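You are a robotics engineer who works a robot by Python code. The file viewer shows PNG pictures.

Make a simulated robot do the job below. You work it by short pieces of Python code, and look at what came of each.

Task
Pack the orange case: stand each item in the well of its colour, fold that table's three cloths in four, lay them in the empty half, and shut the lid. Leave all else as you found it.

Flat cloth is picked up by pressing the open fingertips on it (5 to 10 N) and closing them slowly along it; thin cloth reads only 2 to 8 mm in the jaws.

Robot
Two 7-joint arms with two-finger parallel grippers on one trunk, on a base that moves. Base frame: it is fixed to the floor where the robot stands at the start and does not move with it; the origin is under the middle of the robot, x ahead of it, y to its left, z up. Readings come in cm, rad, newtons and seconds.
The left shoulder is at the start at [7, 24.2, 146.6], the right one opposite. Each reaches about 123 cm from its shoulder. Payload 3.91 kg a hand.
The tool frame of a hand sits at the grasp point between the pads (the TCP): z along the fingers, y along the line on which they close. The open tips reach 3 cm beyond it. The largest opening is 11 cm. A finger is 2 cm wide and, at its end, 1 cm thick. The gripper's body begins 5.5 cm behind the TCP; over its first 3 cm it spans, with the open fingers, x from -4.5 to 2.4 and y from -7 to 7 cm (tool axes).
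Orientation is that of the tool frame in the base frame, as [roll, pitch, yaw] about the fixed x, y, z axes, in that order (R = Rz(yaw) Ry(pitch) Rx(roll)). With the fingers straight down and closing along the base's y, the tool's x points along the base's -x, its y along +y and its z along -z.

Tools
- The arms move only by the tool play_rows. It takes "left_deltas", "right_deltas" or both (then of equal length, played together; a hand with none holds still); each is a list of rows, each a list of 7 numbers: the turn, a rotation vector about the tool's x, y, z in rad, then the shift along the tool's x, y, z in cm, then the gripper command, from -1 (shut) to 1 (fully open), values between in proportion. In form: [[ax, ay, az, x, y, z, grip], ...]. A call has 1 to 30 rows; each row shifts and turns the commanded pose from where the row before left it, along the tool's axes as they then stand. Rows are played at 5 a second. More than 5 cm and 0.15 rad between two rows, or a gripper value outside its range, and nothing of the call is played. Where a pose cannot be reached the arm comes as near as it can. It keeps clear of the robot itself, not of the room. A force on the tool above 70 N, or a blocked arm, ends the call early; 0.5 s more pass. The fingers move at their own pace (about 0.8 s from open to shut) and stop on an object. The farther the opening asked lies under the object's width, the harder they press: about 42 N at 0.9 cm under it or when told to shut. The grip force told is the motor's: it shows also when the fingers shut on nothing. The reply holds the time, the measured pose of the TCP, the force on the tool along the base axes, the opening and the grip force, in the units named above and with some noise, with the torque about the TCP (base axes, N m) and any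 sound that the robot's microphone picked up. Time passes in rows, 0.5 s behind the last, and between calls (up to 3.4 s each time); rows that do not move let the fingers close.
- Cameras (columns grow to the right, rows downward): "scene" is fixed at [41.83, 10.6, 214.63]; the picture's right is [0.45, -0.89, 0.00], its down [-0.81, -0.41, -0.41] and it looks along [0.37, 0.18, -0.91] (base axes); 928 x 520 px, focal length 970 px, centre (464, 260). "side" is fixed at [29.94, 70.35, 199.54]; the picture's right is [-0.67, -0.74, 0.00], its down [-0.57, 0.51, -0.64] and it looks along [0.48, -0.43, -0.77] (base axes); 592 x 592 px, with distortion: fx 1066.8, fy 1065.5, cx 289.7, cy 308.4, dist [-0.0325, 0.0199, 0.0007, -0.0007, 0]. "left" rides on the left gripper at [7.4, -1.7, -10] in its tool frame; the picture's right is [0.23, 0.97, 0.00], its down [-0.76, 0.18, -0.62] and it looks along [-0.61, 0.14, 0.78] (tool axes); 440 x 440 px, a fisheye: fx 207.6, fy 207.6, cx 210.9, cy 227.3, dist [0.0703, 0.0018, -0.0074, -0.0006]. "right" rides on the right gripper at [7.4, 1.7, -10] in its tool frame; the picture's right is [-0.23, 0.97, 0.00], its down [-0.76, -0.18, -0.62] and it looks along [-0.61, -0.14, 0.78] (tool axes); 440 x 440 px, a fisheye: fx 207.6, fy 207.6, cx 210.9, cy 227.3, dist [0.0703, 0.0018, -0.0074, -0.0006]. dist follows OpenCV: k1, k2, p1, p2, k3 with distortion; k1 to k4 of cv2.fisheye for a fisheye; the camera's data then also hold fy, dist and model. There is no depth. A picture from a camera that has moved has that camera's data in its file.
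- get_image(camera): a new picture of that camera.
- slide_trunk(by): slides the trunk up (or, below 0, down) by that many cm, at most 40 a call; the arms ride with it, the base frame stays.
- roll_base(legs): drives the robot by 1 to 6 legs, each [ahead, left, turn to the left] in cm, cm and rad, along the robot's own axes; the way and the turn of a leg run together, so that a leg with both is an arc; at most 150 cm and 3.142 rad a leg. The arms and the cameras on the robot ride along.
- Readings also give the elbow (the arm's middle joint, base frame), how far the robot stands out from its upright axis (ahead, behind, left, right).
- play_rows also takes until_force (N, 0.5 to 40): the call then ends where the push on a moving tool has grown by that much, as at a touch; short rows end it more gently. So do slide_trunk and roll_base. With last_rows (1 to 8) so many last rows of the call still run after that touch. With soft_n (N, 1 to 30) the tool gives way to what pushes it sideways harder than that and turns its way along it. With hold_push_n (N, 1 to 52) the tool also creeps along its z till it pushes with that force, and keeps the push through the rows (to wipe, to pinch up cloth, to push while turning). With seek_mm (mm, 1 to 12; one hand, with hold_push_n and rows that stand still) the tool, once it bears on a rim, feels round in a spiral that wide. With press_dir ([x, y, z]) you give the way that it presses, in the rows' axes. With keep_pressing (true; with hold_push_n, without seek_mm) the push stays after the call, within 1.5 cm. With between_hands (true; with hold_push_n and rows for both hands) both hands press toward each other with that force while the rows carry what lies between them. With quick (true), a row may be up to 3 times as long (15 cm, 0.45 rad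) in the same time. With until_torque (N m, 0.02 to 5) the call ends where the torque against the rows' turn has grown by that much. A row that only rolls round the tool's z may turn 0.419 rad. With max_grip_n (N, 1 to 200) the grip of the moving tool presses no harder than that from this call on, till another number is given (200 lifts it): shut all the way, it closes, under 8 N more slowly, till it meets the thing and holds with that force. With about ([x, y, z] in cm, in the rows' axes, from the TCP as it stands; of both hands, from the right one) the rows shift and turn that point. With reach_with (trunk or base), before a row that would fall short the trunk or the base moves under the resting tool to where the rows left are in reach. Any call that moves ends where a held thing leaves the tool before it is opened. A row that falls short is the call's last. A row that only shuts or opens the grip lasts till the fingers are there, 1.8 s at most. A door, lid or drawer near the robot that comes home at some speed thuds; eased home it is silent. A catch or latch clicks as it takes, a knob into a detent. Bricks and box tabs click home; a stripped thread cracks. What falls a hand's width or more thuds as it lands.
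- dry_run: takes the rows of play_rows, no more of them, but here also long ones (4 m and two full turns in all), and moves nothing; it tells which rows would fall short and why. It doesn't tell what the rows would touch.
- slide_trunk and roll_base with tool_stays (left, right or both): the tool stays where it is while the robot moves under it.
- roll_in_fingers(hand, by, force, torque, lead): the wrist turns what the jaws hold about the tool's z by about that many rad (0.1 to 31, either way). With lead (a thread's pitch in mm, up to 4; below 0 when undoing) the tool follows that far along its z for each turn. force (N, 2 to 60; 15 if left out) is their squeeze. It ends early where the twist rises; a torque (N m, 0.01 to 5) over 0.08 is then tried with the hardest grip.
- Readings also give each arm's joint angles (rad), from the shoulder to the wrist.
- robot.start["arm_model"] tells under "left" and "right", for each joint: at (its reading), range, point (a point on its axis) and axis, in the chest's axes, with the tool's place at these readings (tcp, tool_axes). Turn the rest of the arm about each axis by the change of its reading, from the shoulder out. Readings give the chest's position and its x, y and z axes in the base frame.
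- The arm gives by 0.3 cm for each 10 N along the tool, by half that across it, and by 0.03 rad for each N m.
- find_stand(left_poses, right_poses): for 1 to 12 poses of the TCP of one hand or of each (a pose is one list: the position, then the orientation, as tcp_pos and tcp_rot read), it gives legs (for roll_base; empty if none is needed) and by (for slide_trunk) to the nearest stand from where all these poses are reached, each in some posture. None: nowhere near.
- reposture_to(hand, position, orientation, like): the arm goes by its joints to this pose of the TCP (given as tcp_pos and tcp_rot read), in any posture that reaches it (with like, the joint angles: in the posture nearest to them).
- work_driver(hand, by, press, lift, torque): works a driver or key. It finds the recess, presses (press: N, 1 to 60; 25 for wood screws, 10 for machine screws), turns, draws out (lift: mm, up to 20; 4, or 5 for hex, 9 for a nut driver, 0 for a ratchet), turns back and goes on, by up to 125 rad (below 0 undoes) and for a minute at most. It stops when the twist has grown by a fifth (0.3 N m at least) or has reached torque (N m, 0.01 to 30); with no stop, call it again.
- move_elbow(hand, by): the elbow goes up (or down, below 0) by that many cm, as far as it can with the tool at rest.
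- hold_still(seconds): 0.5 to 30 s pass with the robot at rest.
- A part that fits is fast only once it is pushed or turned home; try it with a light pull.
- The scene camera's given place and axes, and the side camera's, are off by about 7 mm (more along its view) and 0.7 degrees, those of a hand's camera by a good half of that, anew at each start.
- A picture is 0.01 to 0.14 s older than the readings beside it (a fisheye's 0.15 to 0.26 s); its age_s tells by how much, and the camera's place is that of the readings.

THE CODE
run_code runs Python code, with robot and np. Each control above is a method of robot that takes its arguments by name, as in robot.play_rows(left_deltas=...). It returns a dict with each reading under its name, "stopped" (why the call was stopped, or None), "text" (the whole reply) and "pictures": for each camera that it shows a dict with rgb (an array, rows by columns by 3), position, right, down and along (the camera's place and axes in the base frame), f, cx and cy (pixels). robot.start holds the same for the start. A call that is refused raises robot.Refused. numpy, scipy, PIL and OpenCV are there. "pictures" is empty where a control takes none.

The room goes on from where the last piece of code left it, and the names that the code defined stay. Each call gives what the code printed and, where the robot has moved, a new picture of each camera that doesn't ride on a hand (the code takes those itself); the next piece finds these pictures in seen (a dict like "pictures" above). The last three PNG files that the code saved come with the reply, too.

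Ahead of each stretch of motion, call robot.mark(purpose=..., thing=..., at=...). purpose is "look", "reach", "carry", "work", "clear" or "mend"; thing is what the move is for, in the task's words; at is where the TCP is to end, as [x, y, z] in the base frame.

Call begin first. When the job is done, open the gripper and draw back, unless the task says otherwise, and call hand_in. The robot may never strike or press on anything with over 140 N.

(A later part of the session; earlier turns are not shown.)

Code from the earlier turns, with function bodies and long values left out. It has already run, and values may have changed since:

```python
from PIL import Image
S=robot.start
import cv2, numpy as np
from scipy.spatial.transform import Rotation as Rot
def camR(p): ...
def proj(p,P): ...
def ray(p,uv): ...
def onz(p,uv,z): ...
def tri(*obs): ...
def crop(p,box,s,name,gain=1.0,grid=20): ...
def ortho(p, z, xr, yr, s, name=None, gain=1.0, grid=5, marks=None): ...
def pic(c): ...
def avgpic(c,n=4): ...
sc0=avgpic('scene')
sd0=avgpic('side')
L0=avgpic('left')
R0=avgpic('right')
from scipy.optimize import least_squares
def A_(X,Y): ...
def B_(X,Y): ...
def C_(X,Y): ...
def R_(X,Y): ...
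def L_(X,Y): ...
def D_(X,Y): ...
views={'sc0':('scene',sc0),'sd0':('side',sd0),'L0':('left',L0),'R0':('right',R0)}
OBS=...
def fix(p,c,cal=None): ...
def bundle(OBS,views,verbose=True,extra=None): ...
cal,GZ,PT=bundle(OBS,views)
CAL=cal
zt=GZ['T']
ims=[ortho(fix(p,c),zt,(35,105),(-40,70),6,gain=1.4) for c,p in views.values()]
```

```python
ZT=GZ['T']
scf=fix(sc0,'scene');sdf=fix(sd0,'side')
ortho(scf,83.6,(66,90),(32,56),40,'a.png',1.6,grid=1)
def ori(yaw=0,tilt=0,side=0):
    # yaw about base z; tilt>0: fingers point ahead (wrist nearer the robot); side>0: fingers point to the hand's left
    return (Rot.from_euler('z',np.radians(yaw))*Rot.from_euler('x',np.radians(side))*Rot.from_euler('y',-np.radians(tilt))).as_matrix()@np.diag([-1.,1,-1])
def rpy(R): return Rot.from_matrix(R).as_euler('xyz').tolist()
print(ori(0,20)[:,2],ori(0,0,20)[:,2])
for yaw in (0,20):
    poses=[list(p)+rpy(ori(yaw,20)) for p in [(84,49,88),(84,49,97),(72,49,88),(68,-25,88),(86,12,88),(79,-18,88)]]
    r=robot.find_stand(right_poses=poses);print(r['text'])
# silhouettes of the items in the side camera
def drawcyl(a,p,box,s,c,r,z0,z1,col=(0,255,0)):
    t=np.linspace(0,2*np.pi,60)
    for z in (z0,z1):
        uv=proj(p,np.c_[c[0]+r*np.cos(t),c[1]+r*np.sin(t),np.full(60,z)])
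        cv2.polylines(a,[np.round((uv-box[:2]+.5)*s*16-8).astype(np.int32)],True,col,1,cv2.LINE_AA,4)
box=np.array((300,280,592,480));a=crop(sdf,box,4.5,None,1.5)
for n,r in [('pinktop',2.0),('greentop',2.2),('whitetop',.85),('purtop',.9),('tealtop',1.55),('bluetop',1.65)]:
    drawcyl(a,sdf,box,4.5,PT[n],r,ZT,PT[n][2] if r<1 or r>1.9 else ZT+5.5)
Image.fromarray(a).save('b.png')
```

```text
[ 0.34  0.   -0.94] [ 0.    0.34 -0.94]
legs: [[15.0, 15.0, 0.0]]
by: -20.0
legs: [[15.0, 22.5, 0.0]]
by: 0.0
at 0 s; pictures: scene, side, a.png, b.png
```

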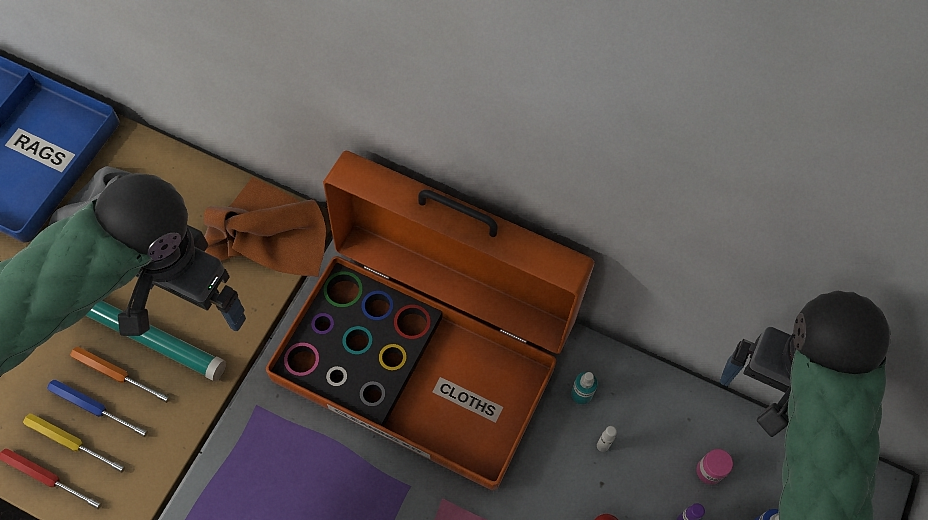

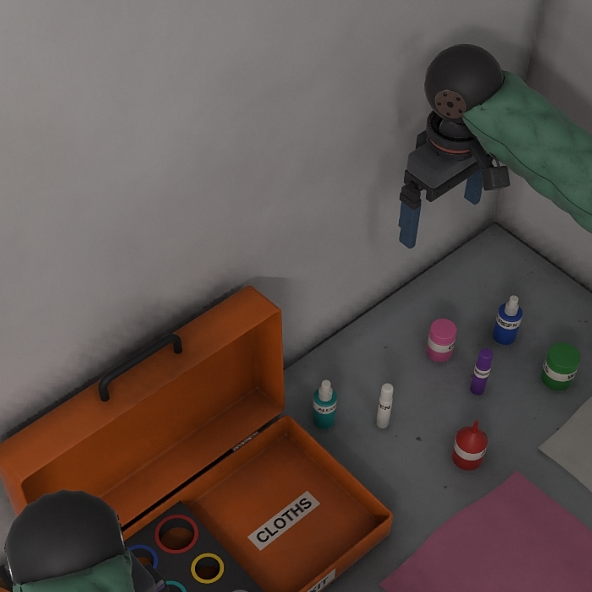

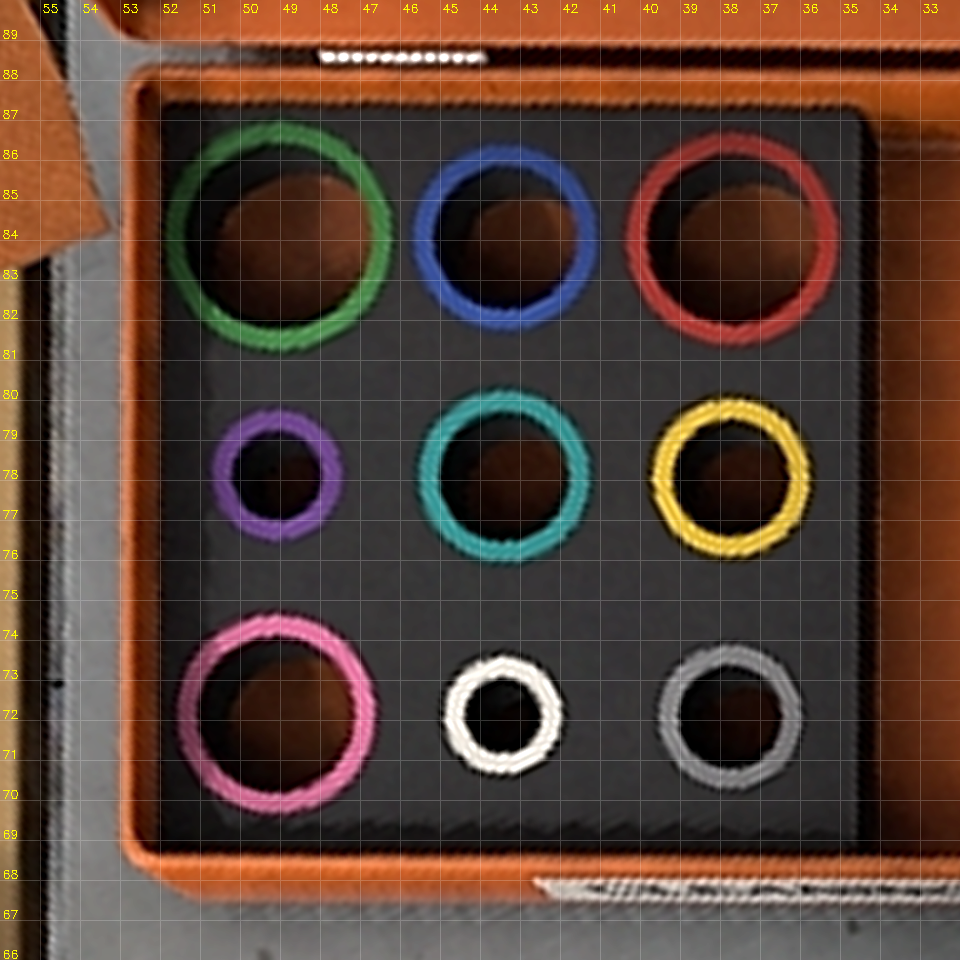

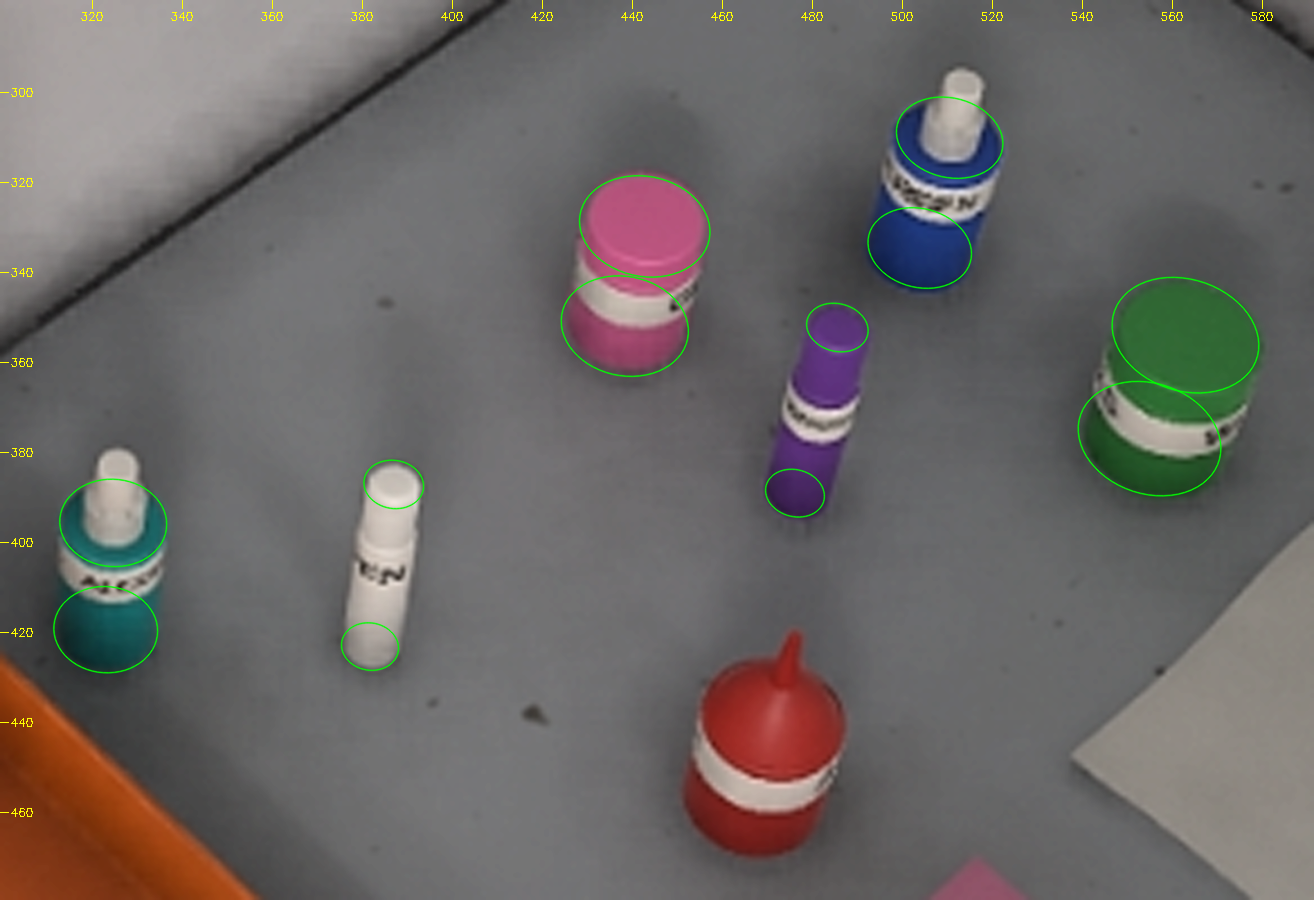

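```python
AM=S['arm_model']; ST=dict(S)
def fk(hand,q,st=None,chest=None):
    st=st or ST; m=AM[hand]; R=np.eye(3); t=np.zeros(3); pts=[]
    for i in range(7):
        p=np.array(m['point'][i]); pts.append(R@p+t)
        Ri=Rot.from_rotvec(np.array(m['axis'][i])*(q[i]-m['at'][i])).as_matrix()
        t=t+R@(p-Ri@p); R=R@Ri
    C=np.array(st['chest axes']).T; c=np.array(st['chest position'] if chest is None else chest)
    return C@(R@np.array(m['tcp'])+t)+c, C@R@np.array(m['tool_axes']).T, [C@p+c for p in pts]
for h in('left','right'):
    p,R,pts=fk(h,S[h+'_joint angles']);print(p,S[h+'_tcp_pos'],rpy(R),pts[3],pts[5])
def ik(hand,p,R,q0,chest=None):
    lo,hi=np.array(AM[hand]['range']).T
    def f(q):
        a,B,_=fk(hand,q,chest=chest);return np.r_[a-p,30*Rot.from_matrix(B@R.T).as_rotvec(),.05*(q-q0)]
    s=least_squares(f,np.clip(q0,lo+.03,hi-.03),bounds=(lo+.02,hi-.02));return s.x,np.linalg.norm(s.fun[:6])
def pose(h,st=None):
    st=st or ST; return np.array(st[h+'_tcp_pos']),Rot.from_euler('xyz',st[h+'_tcp_rot']).as_matrix()
def delta(p0,R0,p1,R1,g): return list(map(float,np.r_[Rot.from_matrix(R0.T@R1).as_rotvec(),R0.T@(np.array(p1)-p0),g]))
def G(w): return float(np.clip(w/5.5-1,-1,1))
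def dry(h,targets):
    p,R=pose(h);rows=[]
    for p1,R1 in targets: rows.append(delta(p,R,p1,R1,1));p,R=np.array(p1,float),R1
    return robot.dry_run(**{h+'_deltas':rows})['text']
T=[(84,49,88),(84,49,97),(72,49,88),(68,-25,88),(86,12,88),(79,-18,88)]
for h,ch in [('left',(1.3,.6,146.5)),('right',(1.3,22,146.5)),('right',(1.3,28,146.5)),('right',(5,22,146.5)),('right',(1.3,22,135))]:
    print(h,ch)
    for t in T:
        q,e=ik(h,np.array(t,float),ori(0,20),np.array(S[h+'_joint angles']),ch);print('  ',t,q,round(e,2),fk(h,q,chest=ch)[2][3])
print(dry('left',[((76,45,97),ori(0,20)),((84,49,88),ori(0,20)),((76,30,99),ori(0,20)),((86,12,88),ori(0,20))]))
```

```text
[ 66.7   56.98 110.02] [67.68, 57.37, 109.14] [3.1355206737443155, 0.0061965442237899016, 3.138061178186693] [ 19.37  73.44 127.44] [ 66.58  56.87 129.02]
[ 87.66  -9.64 106.37] [88.61, -9.18, 105.67] [3.1398574532604515, 0.007827443807459478, -3.140186158663332] [ 43.8  -25.53 106.81] [ 87.51  -9.68 125.37]
left (1.3, 0.6, 146.5)
   (84, 49, 88) [ 0.51  0.78 -0.65  1.38  0.8  -1.14  0.32] 0.0 [ 29.31  60.52 113.02]
   (84, 49, 97) [ 0.55  0.84 -0.62  1.5   0.84 -1.26  0.36] 0.0 [ 29.42  62.91 115.88]
   (72, 49, 88) [ 0.28  0.93 -0.57  1.67  0.77 -1.12  0.46] 0.0 [ 19.32  66.25 114.6 ]
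   (68, -25, 88) [ 0.59 -0.03 -1.12  1.41  0.2  -1.55  1.11] 0.0 [ 38.31  19.25 102.6 ]
   (86, 12, 88) [ 0.64  0.39 -0.87  1.41  0.48 -1.34  0.71] 0.0 [ 39.41  41.98 106.89]
   (79, -18, 88) [ 0.68  0.02 -1.05  1.28  0.3  -1.44  0.98] 0.0 [ 42.58  22.14 105.72]
right (1.3, 22, 146.5)
   (84, 49, 88) [ 0.64 -0.33 -0.66  0.92 -0.07 -1.35  0.74] 0.0 [ 39.38  16.59 107.68]
   (84, 49, 97) [ 0.66 -0.32 -0.66  1.08 -0.05 -1.51  0.72] 0.0 [ 40.34  16.1  108.26]
   (72, 49, 88) [ 0.43 -0.25 -0.77  1.27 -0.12 -1.51  0.8 ] 0.0 [ 30.96  13.13 100.65]
   (68, -25, 88) [ 0.03  0.4   0.08  1.77  0.4  -1.47  0.01] 0.0 [ 12.24 -24.03  96.95]
   (86, 12, 88) [ 0.45  0.1  -0.42  1.4   0.13 -1.45  0.4 ] 0.0 [33.46 -6.58 99.4 ]
   (79, -18, 88) [ 0.25  0.36 -0.1   1.58  0.35 -1.44  0.1 ] 0.0 [ 23.14 -21.68  98.36]
right (1.3, 28, 146.5)
   (84, 49, 88) [ 0.58 -0.24 -0.64  1.06 -0.05 -1.39  0.69] 0.0 [ 38.07  18.17 104.76]
   (84, 49, 97) [ 0.61 -0.24 -0.64  1.21 -0.03 -1.56  0.67] 0.0 [ 39.37  17.89 105.66]
   (72, 49, 88) [ 0.39 -0.17 -0.73  1.39 -0.1  -1.53  0.75] 0.0 [29.58 14.86 98.7 ]
   (68, -25, 88) [ 0.04  0.42  0.15  1.72  0.45 -1.46 -0.08] 0.0 [ 12.41 -19.57  97.65]
   (86, 12, 88) [ 0.43  0.15 -0.37  1.42  0.17 -1.45  0.34] 0.0 [32.44 -3.75 99.2 ]
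   (79, -18, 88) [ 0.25  0.4  -0.04  1.54  0.4  -1.42  0.03] 0.0 [ 22.88 -17.81  99.16]
right (5, 22, 146.5)
   (84, 49, 88) [ 0.56 -0.3  -0.69  1.05 -0.09 -1.4   0.76] 0.0 [ 40.38  15.42 105.05]
   (84, 49, 97) [ 0.59 -0.3  -0.69  1.19 -0.06 -1.57  0.74] 0.0 [ 41.66  15.21 105.9 ]
   (72, 49, 88) [ 0.38 -0.23 -0.8   1.36 -0.14 -1.54  0.82] 0.0 [32.23 12.2  99.15]
   (68, -25, 88) [-0.04  0.39  0.11  1.85  0.4  -1.48  0.  ] 0.0 [ 12.34 -23.57  96.5 ]
   (86, 12, 88) [ 0.39  0.12 -0.43  1.5   0.12 -1.48  0.42] 0.0 [34.1  -7.54 97.89]
   (79, -18, 88) [ 0.18  0.37 -0.08  1.67  0.35 -1.46  0.11] 0.0 [ 23.31 -22.03  97.46]
right (1.3, 22, 135)
   (84, 49, 88) [ 0.67 -0.32 -0.66  1.11 -0.04 -1.56  0.72] 0.0 [40.77 16.11 97.14]
   (84, 49, 97) [ 0.72 -0.33 -0.64  1.21 -0.02 -1.7   0.71] 0.0 [42.74 16.54 99.22]
   (72, 49, 88) [ 0.49 -0.26 -0.76  1.43 -0.09 -1.71  0.78] 0.0 [33.46 13.63 90.72]
   (68, -25, 88) [ 0.1   0.4   0.14  1.92  0.42 -1.7   0.02] 0.0 [ 15.52 -24.4   86.06]
   (86, 12, 88) [ 0.51  0.1  -0.4   1.55  0.15 -1.65  0.4 ] 0.0 [36.12 -6.91 89.52]
   (79, -18, 88) [ 0.31  0.37 -0.06  1.73  0.37 -1.65  0.11] 0.0 [ 25.88 -22.36  88.14]
every row is in reach
at 0 s; pictures: scene, side
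```

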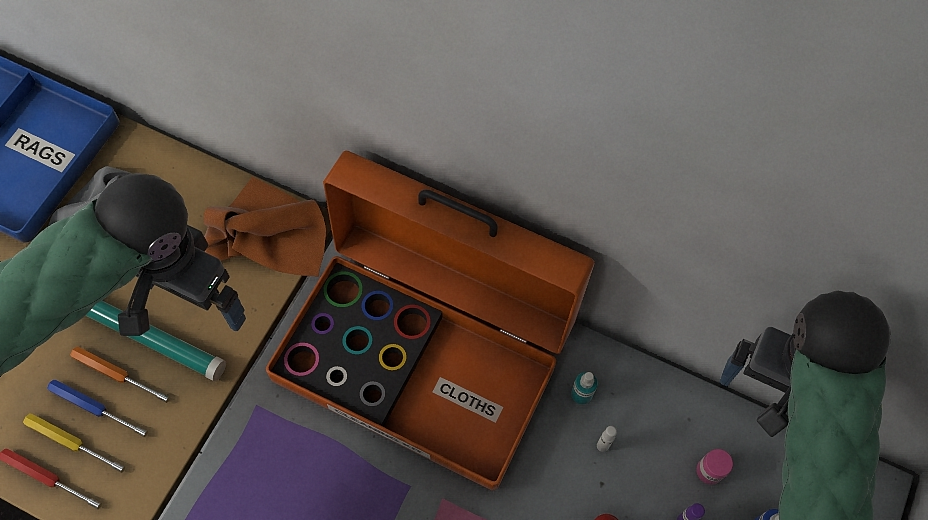

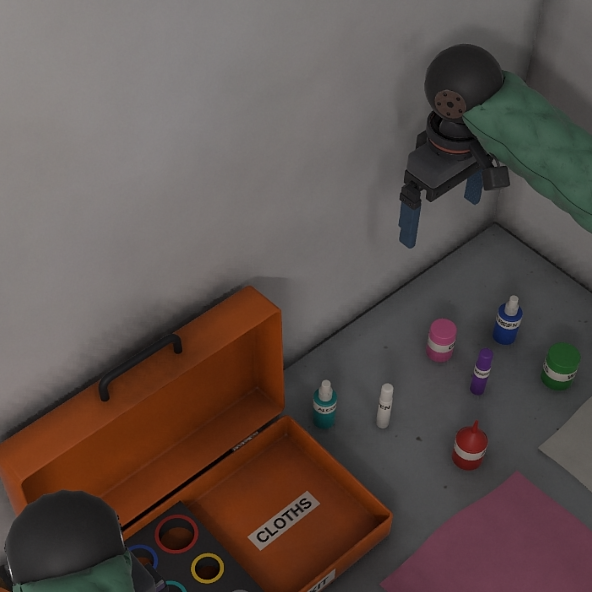

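```python
def upd(r,show=True):
    global ST
    ST={**ST,**{k:v for k,v in r.items() if k!='pictures'}}
    if show:
        print('stopped:',r.get('stopped'))
        print('\n'.join(l for l in r['text'].split('\n') if not any(l.startswith(k) for k in('chest axes','stands out','trunk travel'))))
    return r
robot.mark(purpose='reach',thing='green jar (stand from which items and wells are reached)',at=[88.6,-9.2,105.7])
r=upd(robot.roll_base(legs=[[0,26,0]],tool_stays='right'))
L1=avgpic('left');R1=avgpic('right')
crop(L1,(0,0,440,440),2,'a.png',1.3,grid=0);crop(R1,(0,0,440,440),2,'b.png',1.5,grid=0)
```

```text
stopped: None
t: 5.9
left_tcp_pos: [67.57, 83.46, 109.17]
left_tcp_rot: [-3.142, -0.003, 3.14]
left_wrist_force: [0.1, -0.1, 0.0]
left_wrist_torque: [0.0, 0.01, 0.0]
left_opening: 10.99
left_gripper_force: 0.0
left_joint angles: [0.428, 1.173, -0.487, 1.806, 1.21, -1.623, 0.4]
left_elbow: [19.2, 99.5, 127.4]
right_tcp_pos: [88.58, -9.11, 105.69]
right_tcp_rot: [-3.14, -0.002, -3.14]
right_wrist_force: [0.0, 0.3, -0.1]
right_wrist_torque: [-0.06, 0.01, 0.0]
right_opening: 10.99
right_gripper_force: 0.2
right_joint angles: [0.646, 0.316, -0.185, 1.412, 0.401, -1.997, 0.136]
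right_elbow: [41.0, -14.3, 107.6]
robot x, y, heading: [-0.13, 26.31, -0.0]
chest position: [1.24, 26.39, 146.52]
at 6 s; pictures: scene, side, a.png, b.png
```

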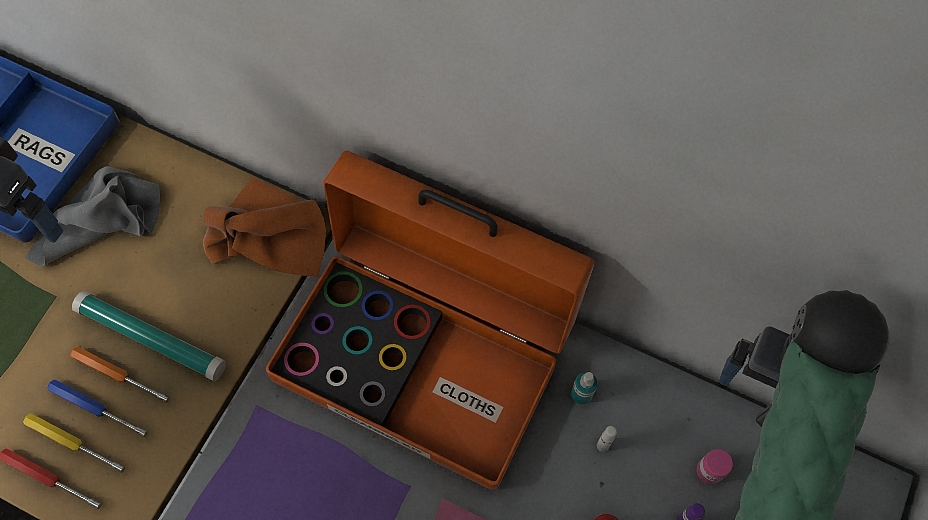

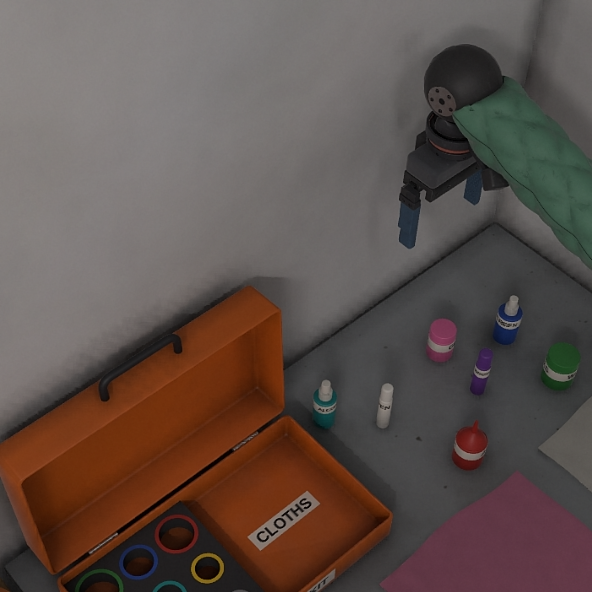

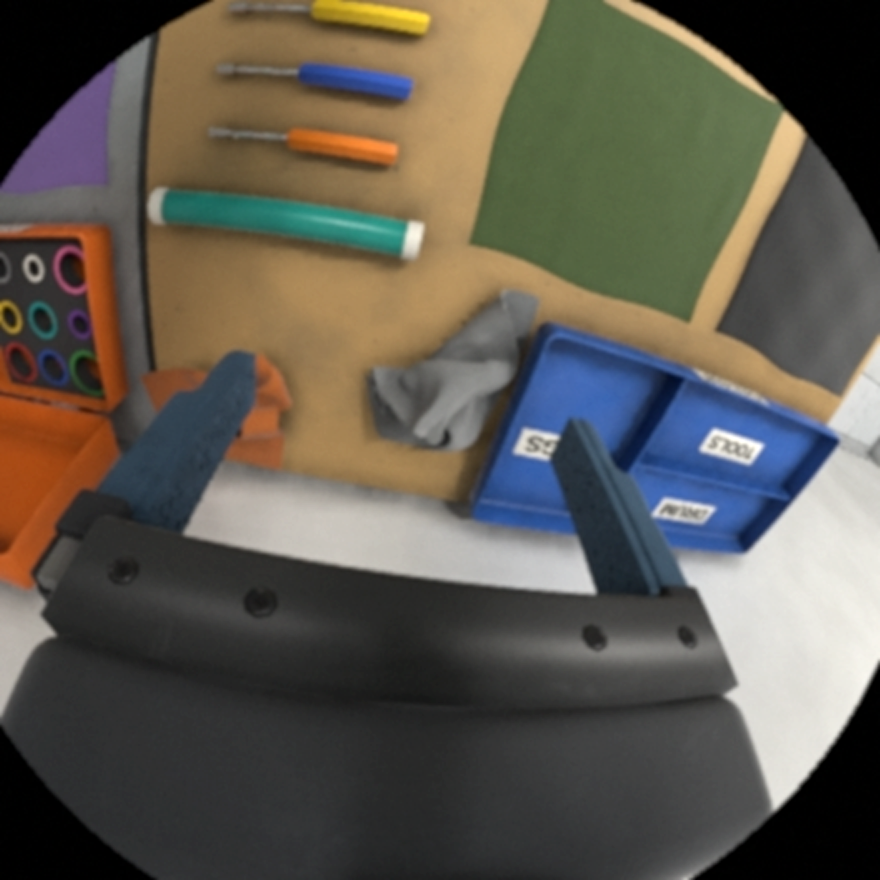

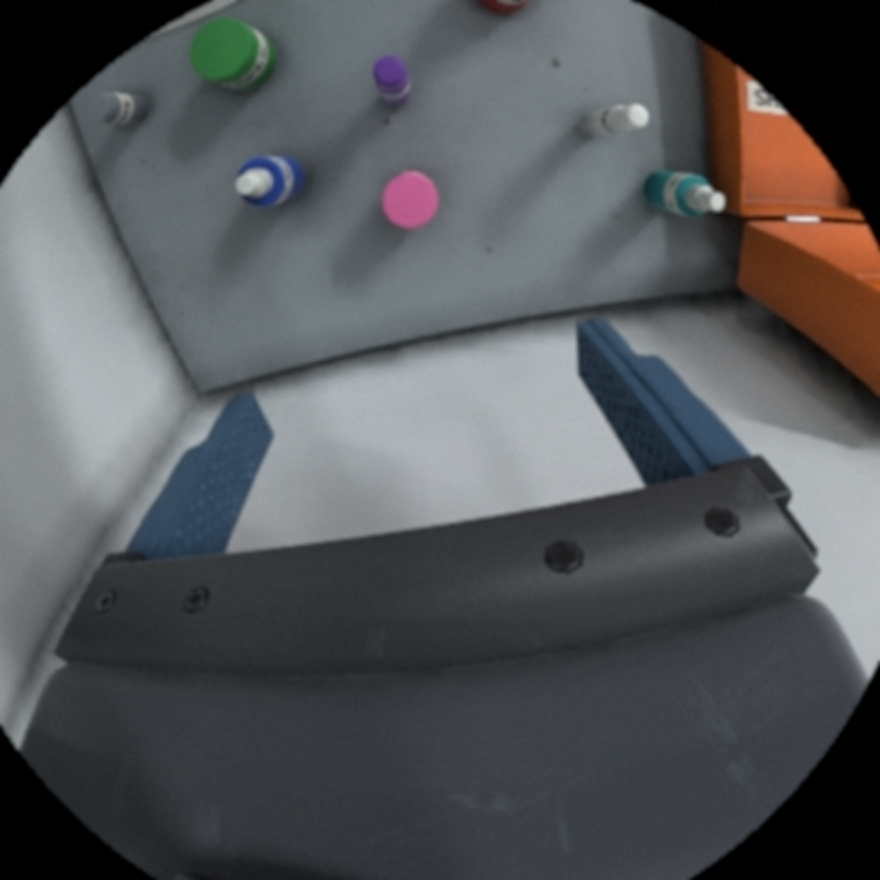

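```python
from scipy.spatial.transform import Slerp
CMD={h:pose(h) for h in('left','right')}; GR={'left':11.0,'right':11.0}
def dense(h,wps,rad=5):
    # wps: list of (p,R or None,width or None)
    P=[np.array(CMD[h][0],float)];Rs=[CMD[h][1]];W=[GR[h]]
    for w in wps:
        P.append(np.array(w[0],float));Rs.append(Rs[-1] if len(w)<2 or w[1] is None else w[1]);W.append(W[-1] if len(w)<3 or w[2] is None else w[2])
    P=np.array(P);n=len(P);N=60
    u=np.linspace(0,n-1,(n-1)*N+1);pts=np.array([np.interp(u,range(n),P[:,k]) for k in range(3)]).T
    Ls=np.linalg.norm(np.diff(P,axis=0),axis=1)
    for i in range(1,n-1):
        if min(Ls[i-1],Ls[i])<1e-6: continue
        ri=rad[i-1] if np.ndim(rad) else rad
        a=min(.5 if i>1 else .8,ri/Ls[i-1]);b=min(.5 if i<n-2 else .8,ri/Ls[i])
        A=P[i]+(P[i-1]-P[i])*a;B=P[i]+(P[i+1]-P[i])*b
        m=(u>=i-a)&(u<=i+b);t=np.where(u[m]<i,.5*(u[m]-i+a)/a,.5+.5*(u[m]-i)/b)[:,None]
        pts[m]=(1-t)**2*A+2*t*(1-t)*P[i]+t*t*B
    return pts,Slerp(range(n),Rot.from_matrix(Rs))(u),np.interp(u,range(n),W)
def plan(spec,v=4.4,w=.13,rad=5,ease=2.0,nmin=1):
    D={h:dense(h,wps,rad) for h,wps in spec.items()}
    c=np.max([np.maximum(np.linalg.norm(np.diff(d[0],axis=0),axis=1)/v,(d[1][:-1].inv()*d[1][1:]).magnitude()/w) for d in D.values()],0)+1e-6
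    s=np.r_[0,np.cumsum(c)];tot=s[-1];n=max(nmin,int(np.ceil(tot+ease)))
    sp=np.minimum(1,np.minimum(np.arange(n)+.7,n-np.arange(n)-.3)/max(ease,.7))
    while sp.sum()<tot: n+=1;sp=np.minimum(1,np.minimum(np.arange(n)+.7,n-np.arange(n)-.3)/max(ease,.7))
    sk=np.minimum(np.cumsum(sp)/sp.sum()*tot,tot);out={}
    for h,(pts,R,W) in D.items():
        Rk=Slerp(s,R)(sk).as_matrix()
        out[h]=[(np.array([np.interp(x,s,pts[:,k]) for k in range(3)]),Rk[i],float(np.interp(x,s,W))) for i,x in enumerate(sk)]
    return out
def torows(h,seq):
    p,R=CMD[h];rows=[]
    for p1,R1,w in seq: rows.append(delta(p,R,p1,R1,G(w)));p,R=p1,R1
    return rows
def brief(r,hs):
    for h in hs:
        p,R=pose(h);print(h,'pos',p,'err',p-CMD[h][0],'rot err',np.degrees(Rot.from_matrix(R@CMD[h][1].T).as_rotvec()),'F',r[h+'_wrist_force'],'open',r[h+'_opening'],'gF',r[h+'_gripper_force'],'elbow',r[h+'_elbow'],'q',r[h+'_joint angles'])
    ex=[l for l in r['text'].split('\n') if not l.startswith(('left_','right_','chest','stands','trunk','robot x'))]
    print('  stopped:',r['stopped'],ex,'chest z',r['chest position'][2])
def play(seqs,**kw):
    n=len(next(iter(seqs.values())))
    for i in range(0,n,30):
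        part={h:s[i:i+30] for h,s in seqs.items()}
        r=upd(robot.play_rows(**{h+'_deltas':torows(h,s) for h,s in part.items()},**kw),False)
        for h,s in part.items():
            CMD[h]=(s[-1][0],s[-1][1]);GR[h]=s[-1][2]
        brief(r,part)
        if r['stopped'] or 'hold_push_n' in kw or 'soft_n' in kw:
            for h in part: CMD[h]=pose(h)
        if r['stopped']: break
    return r
def go(h,wps,v=4.4,w=.13,rad=5,ease=2.0,nmin=1,**kw): return play(plan({h:wps},v,w,rad,ease,nmin),**kw)
def chk(seqs):
    n=len(next(iter(seqs.values())));k=int(np.ceil(n/30))
    return robot.dry_run(**{h+'_deltas':torows(h,s[::-1][::k][::-1]) for h,s in seqs.items()})['text']
RI=ori(0,18)
tgt=np.array([68.6,-17.4,93.0])
sq=plan({'right':[(tgt,RI,6.5)]});print(len(sq['right']),chk(sq))
robot.mark(purpose='reach',thing='green jar',at=[69,-17.5,86.8])
r=play(sq)
R2=avgpic('right');crop(R2,(0,0,440,330),3,'a.png',1.5)
```

```text
8 every row is in reach
right pos [ 68.41 -17.45  93.16] err [-0.19 -0.05  0.16] rot err [-0.02  0.12  0.08] F [0.3, -0.9, -0.5] open 6.47 gF 0.1 elbow [13.8, -21.3, 98.0] q [0.063, 0.44, 0.026, 1.868, 0.435, -1.595, 0.101]
  stopped: None ['t: 8.6', "right joints allow a turn about the tool's z of: [1.92, -3.84]"] chest z 146.52
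at 9 s; pictures: scene, side, a.png
```

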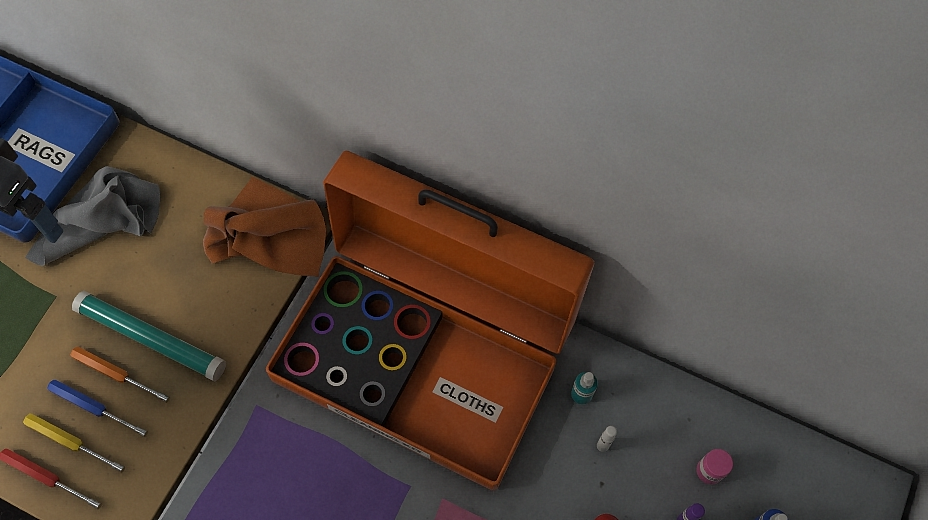

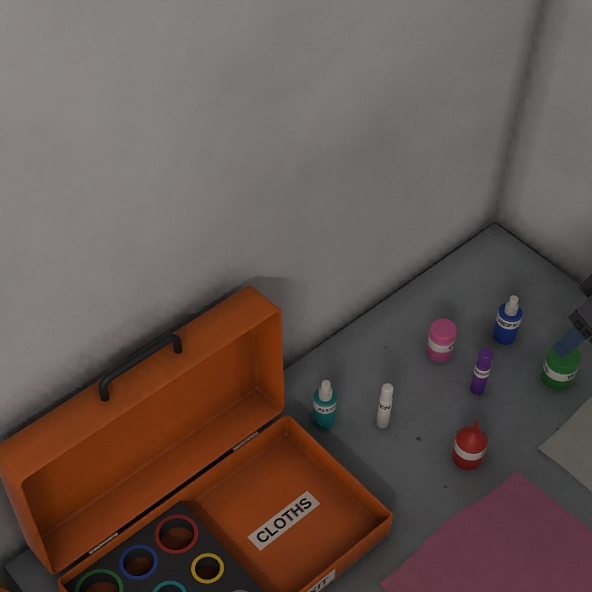

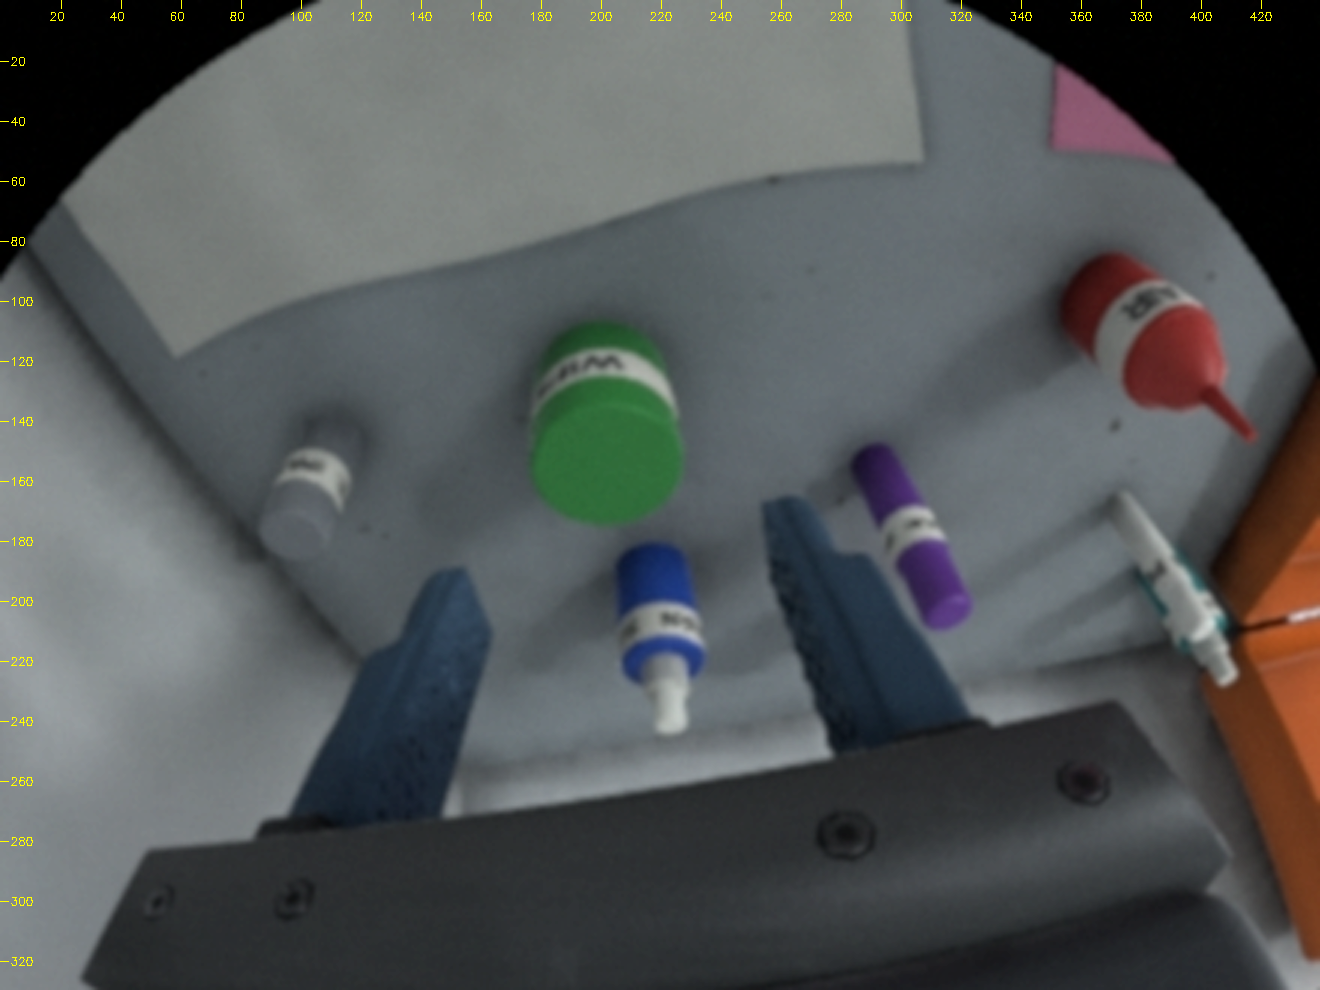

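```python
views['R2']=('right',R2)
OBS['spot1'][1]['R2']=R_(1115,425)
OBS['purtop'][1]['R2']=R_(947,611)
OBS['bluetop'][1]['R2']=R_(671,722)
OBS['tealtop'][1]['R2']=R_(1225,677)
OBS['greycl']=('T',{'R2':R_(923,161),'sd0':B_(778,694)})
OBS['spot5']=('T',{'R2':R_(773,179),'sd0':B_(834,641)})
OBS['pinkcl2']=('T',{'R2':R_(1051,150),'sd0':B_(720,757)})
OBS['spot6']=('T',{'R2':R_(1211,275),'sd0':B_(519,803)})
OBS['spot7']=('T',{'R2':R_(811,270),'sd0':B_(770,611)})
OBS['redtip']=(None,{'R2':R_(1253,438),'sd0':B_(606,617)})
OBS['greytop']=(None,{'R2':R_(295,533),'R0':R_(150,160)})
OBS.pop('caseFL')
cal,GZ,PT=bundle(OBS,views)
for c in cal: print(c,cal[c][:3],np.degrees(cal[c][3:]))
print(GZ)
for n in PT:
    if 'top' in n or 'w_' in n or 'tip' in n: print(n,PT[n])
CAL=cal
def line3(a,p,box,s,P,col=(0,255,0),closed=False):
    uv=proj(p,P);cv2.polylines(a,[np.round((uv-np.array(box[:2])+.5)*s*16-8).astype(np.int32)],closed,col,1,cv2.LINE_AA,4)
def drawfingers(a,p,box,s,tp,tR,w):
    for sg in(1,-1):
        for z in(3,0):
            line3(a,p,box,s,np.array([[1,sg*w/2,z],[-1,sg*w/2,z],[-1,sg*(w/2+1),z],[1,sg*(w/2+1),z]])@tR.T+tp,(255,255,0),True)
        for x in(1,-1): line3(a,p,box,s,np.array([[x,sg*w/2,z] for z in np.linspace(3,-3,7)])@tR.T+tp,(255,0,0))
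box=(100,90,330,280);a=crop(R2,box,5,None,1.8)
R2f=fix(R2,'right')
drawfingers(a,R2f,box,5,*pose('right'),6.47)
drawcyl(a,R2f,np.array(box),5,PT['greentop'],2.2,GZ['T'],PT['greentop'][2])
drawcyl(a,R2f,np.array(box),5,PT['bluetop'],1.65,GZ['T'],GZ['T']+5.3)
drawcyl(a,R2f,np.array(box),5,PT['purtop'],.95,GZ['T'],PT['purtop'][2])
Image.fromarray(a).save('a.png')
```

```text
sc0 rms 0.23 [('lab2', [-0.0, 1.0])]
sd0 rms 0.25 []
L0 rms 0.22 []
R0 rms 0.22 []
R2 rms 0.19 []
scene [ 0.33  0.63 -0.09] [-0.4  -0.82 -0.38]
side [-0.06 -0.13 -0.88] [-0.19 -0.61  0.54]
left [ 0.25 -0.17  0.06] [-0.24 -0.33 -0.44]
right [-0.06  0.25  0.6 ] [ 0.26 -0.03 -0.15]
{'B': np.float64(80.56114093374629), 'F': np.float64(82.98290351307546), 'H': np.float64(84.74957837922607), 'T': np.float64(80.14140829217314)}
pinktop [83.82 -8.76 85.15]
whitetop [80.52  6.01 88.44]
tealtop [86.25 11.55 88.47]
purtop [75.85 -7.95 88.38]
bluetop [ 79.67 -18.16  88.43]
greentop [ 69.9  -17.89  85.4 ]
w_green [84.55 49.31 82.98]
w_red [84.5  37.89 82.97]
w_purple [78.54 49.33 82.99]
w_teal [78.5  43.65 82.97]
w_yellow [78.48 37.91 82.98]
w_pink [72.47 49.32 82.98]
w_white [72.45 43.67 82.99]
w_grey [72.43 37.93 82.99]
redtip [69.3   1.39 88.77]
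greytop [ 69.   -28.28  85.39]
at 9 s; pictures: a.png
```

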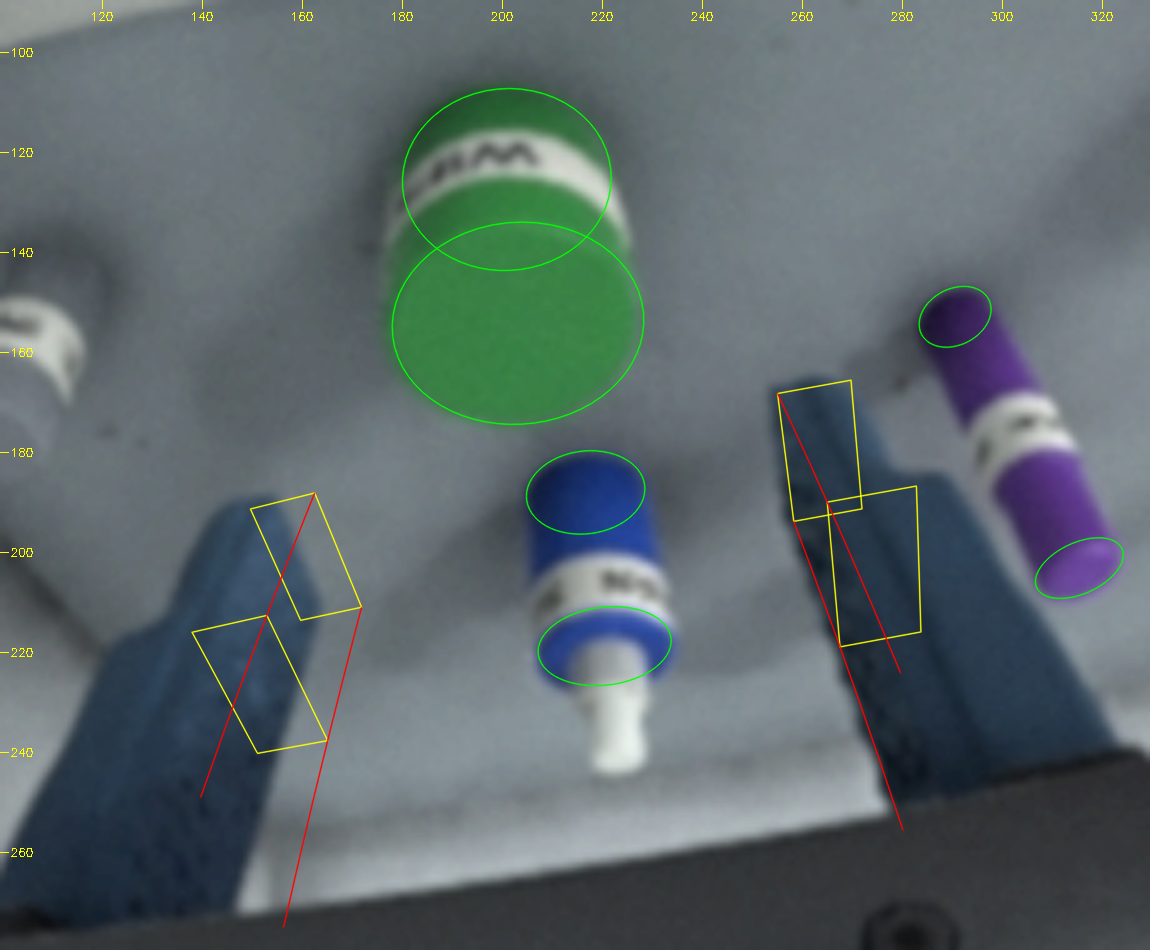

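```python
R0b=avgpic('right',8)
t=[crop(R1,(95,180,155,240),9,None,1.8,10),crop(R1,(270,145,330,205),9,None,1.8,10),crop(R0b,(120,170,180,230),9,None,2.2,10),crop(R0b,(235,150,295,210),9,None,2.2,10)]
Image.fromarray(np.vstack([np.hstack(t[:2]),np.hstack(t[2:])])).save('a.png')
t=[crop(L1,(85,160,145,220),9,None,1.5,10),crop(L1,(260,195,320,255),9,None,1.5,10)]
Image.fromarray(np.hstack(t)).save('b.png')
print(R0b['position'],R2['position'],pose('right'))
```

```text
[ 58.32 -15.69 100.48] [ 58.32 -15.69 100.48] (array([ 68.41, -17.45,  93.16]), array([[-0.95, -0.  ,  0.31],
       [-0.  ,  1.  ,  0.  ],
       [-0.31, -0.  , -0.95]]))
at 9 s; pictures: a.png, b.png
```

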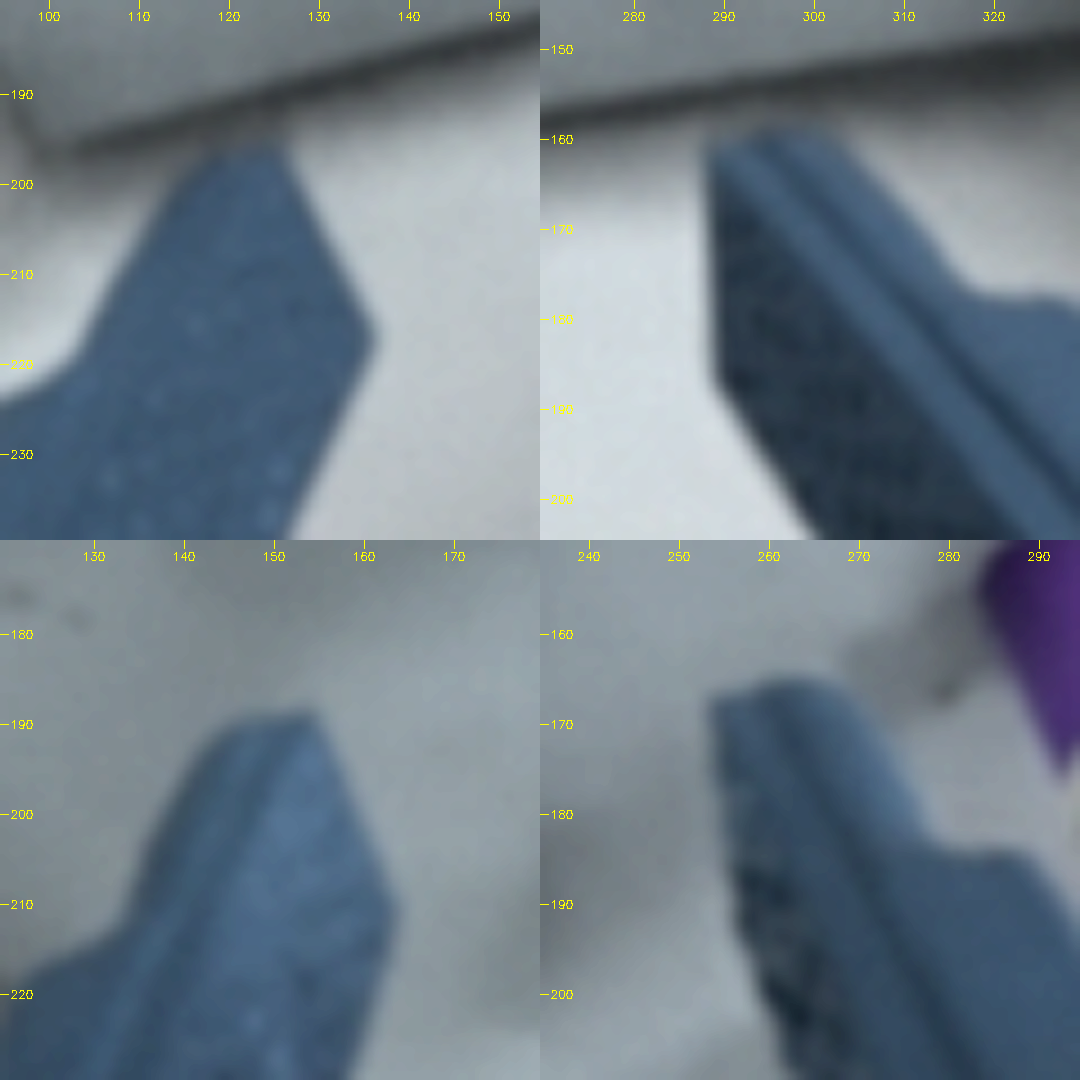

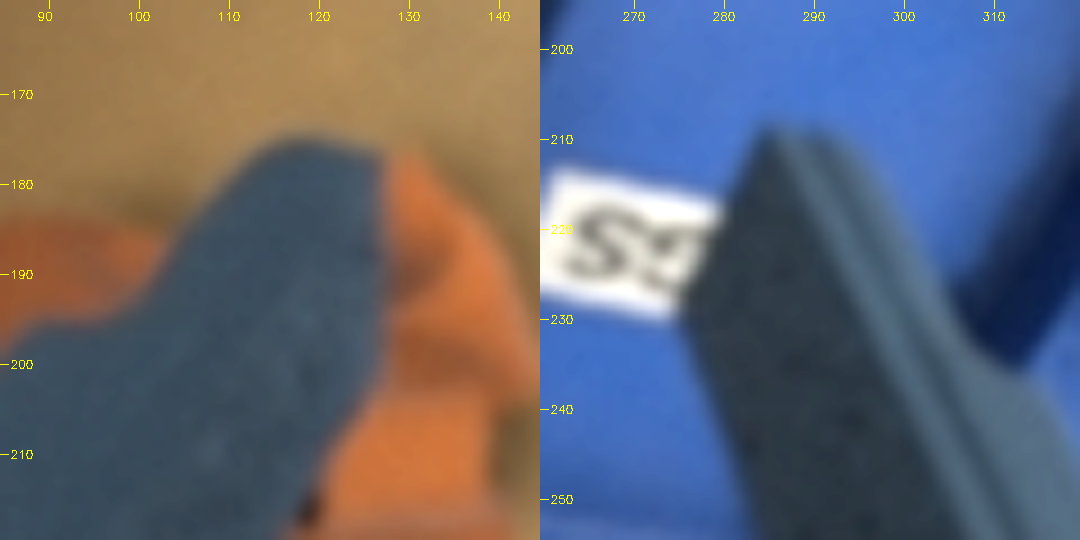

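```python
def toolcam(h):
    # nominal camera in the tool frame
    p=S_h[h];tp,tR=pose(h,S)
    q=dict(p);q['position']=np.array([7.4,1.7 if h=='right' else -1.7,-10.])
    for k in('right','down','along'): q[k]=tR.T@p[k]
    return q
S_h={'left':L0,'right':R0}
TC={h:toolcam(h) for h in S_h}
for h in TC: print(h,camR(TC[h]).round(4).tolist(),pose(h,S)[1].T@(S_h[h]['position']-pose(h,S)[0]))
tp,tR=pose('right');print(np.array([tR.T@R2[k] for k in('right','down','along')]).round(4).tolist(),tR.T@(R2['position']-tp))
FO=[('right',10.99,[(125.5,194.7),(136.8,217.1),(287.6,159.8),(288.6,186.7)]),('right',6.47,[(154.7,187.9),(164.2,210.6),(252.9,166.5),(256.4,193.4)]),('left',10.99,[(126.9,176.4),(127.2,201.2),(284.2,208.5),(274.6,228.7)])]
def fres(cal,dl,hw,tz):
    r=[]
    for h,w,uv in FO:
        g=(w+dl)/2;P=[[hw,-g,tz],[-hw,-g,tz],[hw,g,tz],[-hw,g,tz]]
        r+=list((proj(fix(TC[h],h,cal),P)-np.array(uv)).ravel())
    return np.array(r)
def f(x):
    cal={'right':x[:6],'left':x[6:12]}
    return np.r_[fres(cal,*x[12:])/.5,x[:3]/.3,x[3:6]/.006,x[6:9]/.3,x[9:12]/.006,x[12]/.3,(x[13]-1)/.1,(x[14]-3)/.1]
s=least_squares(f,np.r_[np.zeros(12),0,1,3]);x=s.x
print(x[:3],np.degrees(x[3:6]),x[6:9],np.degrees(x[9:12]),x[12:]);print(fres({'right':x[:6],'left':x[6:12]},*x[12:]))
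```

```text
left [[0.2271, 0.9739, 0.0015], [-0.7612, 0.1784, -0.6235], [-0.6075, 0.1405, 0.7818]] [  7.28  -1.7  -10.08]
right [[-0.2272, 0.9738, 0.0012], [-0.7616, -0.1769, -0.6235], [-0.6069, -0.1426, 0.7818]] [  7.35   1.77 -10.06]
[[-0.2272, 0.9739, -0.0], [-0.7609, -0.1775, -0.6241], [-0.6078, -0.1418, 0.7813]] [  7.35   1.77 -10.06]
[0.37 0.41 0.95] [ 0.14 -0.11 -0.01] [ 0.3  -0.43  0.39] [-0.12 -0.05 -0.06] [0.26 0.99 2.88]
[ 0.32  0.33  0.26 -0.24 -0.25  0.57 -0.27  0.31 -0.51 -0.23 -0.06  0.36  0.33 -0.25  0.24 -0.76  0.3   0.06 -0.13 -0.02  0.41 -0.26 -0.56  0.14]
at 9 s; pictures: none, as the robot has not moved
```

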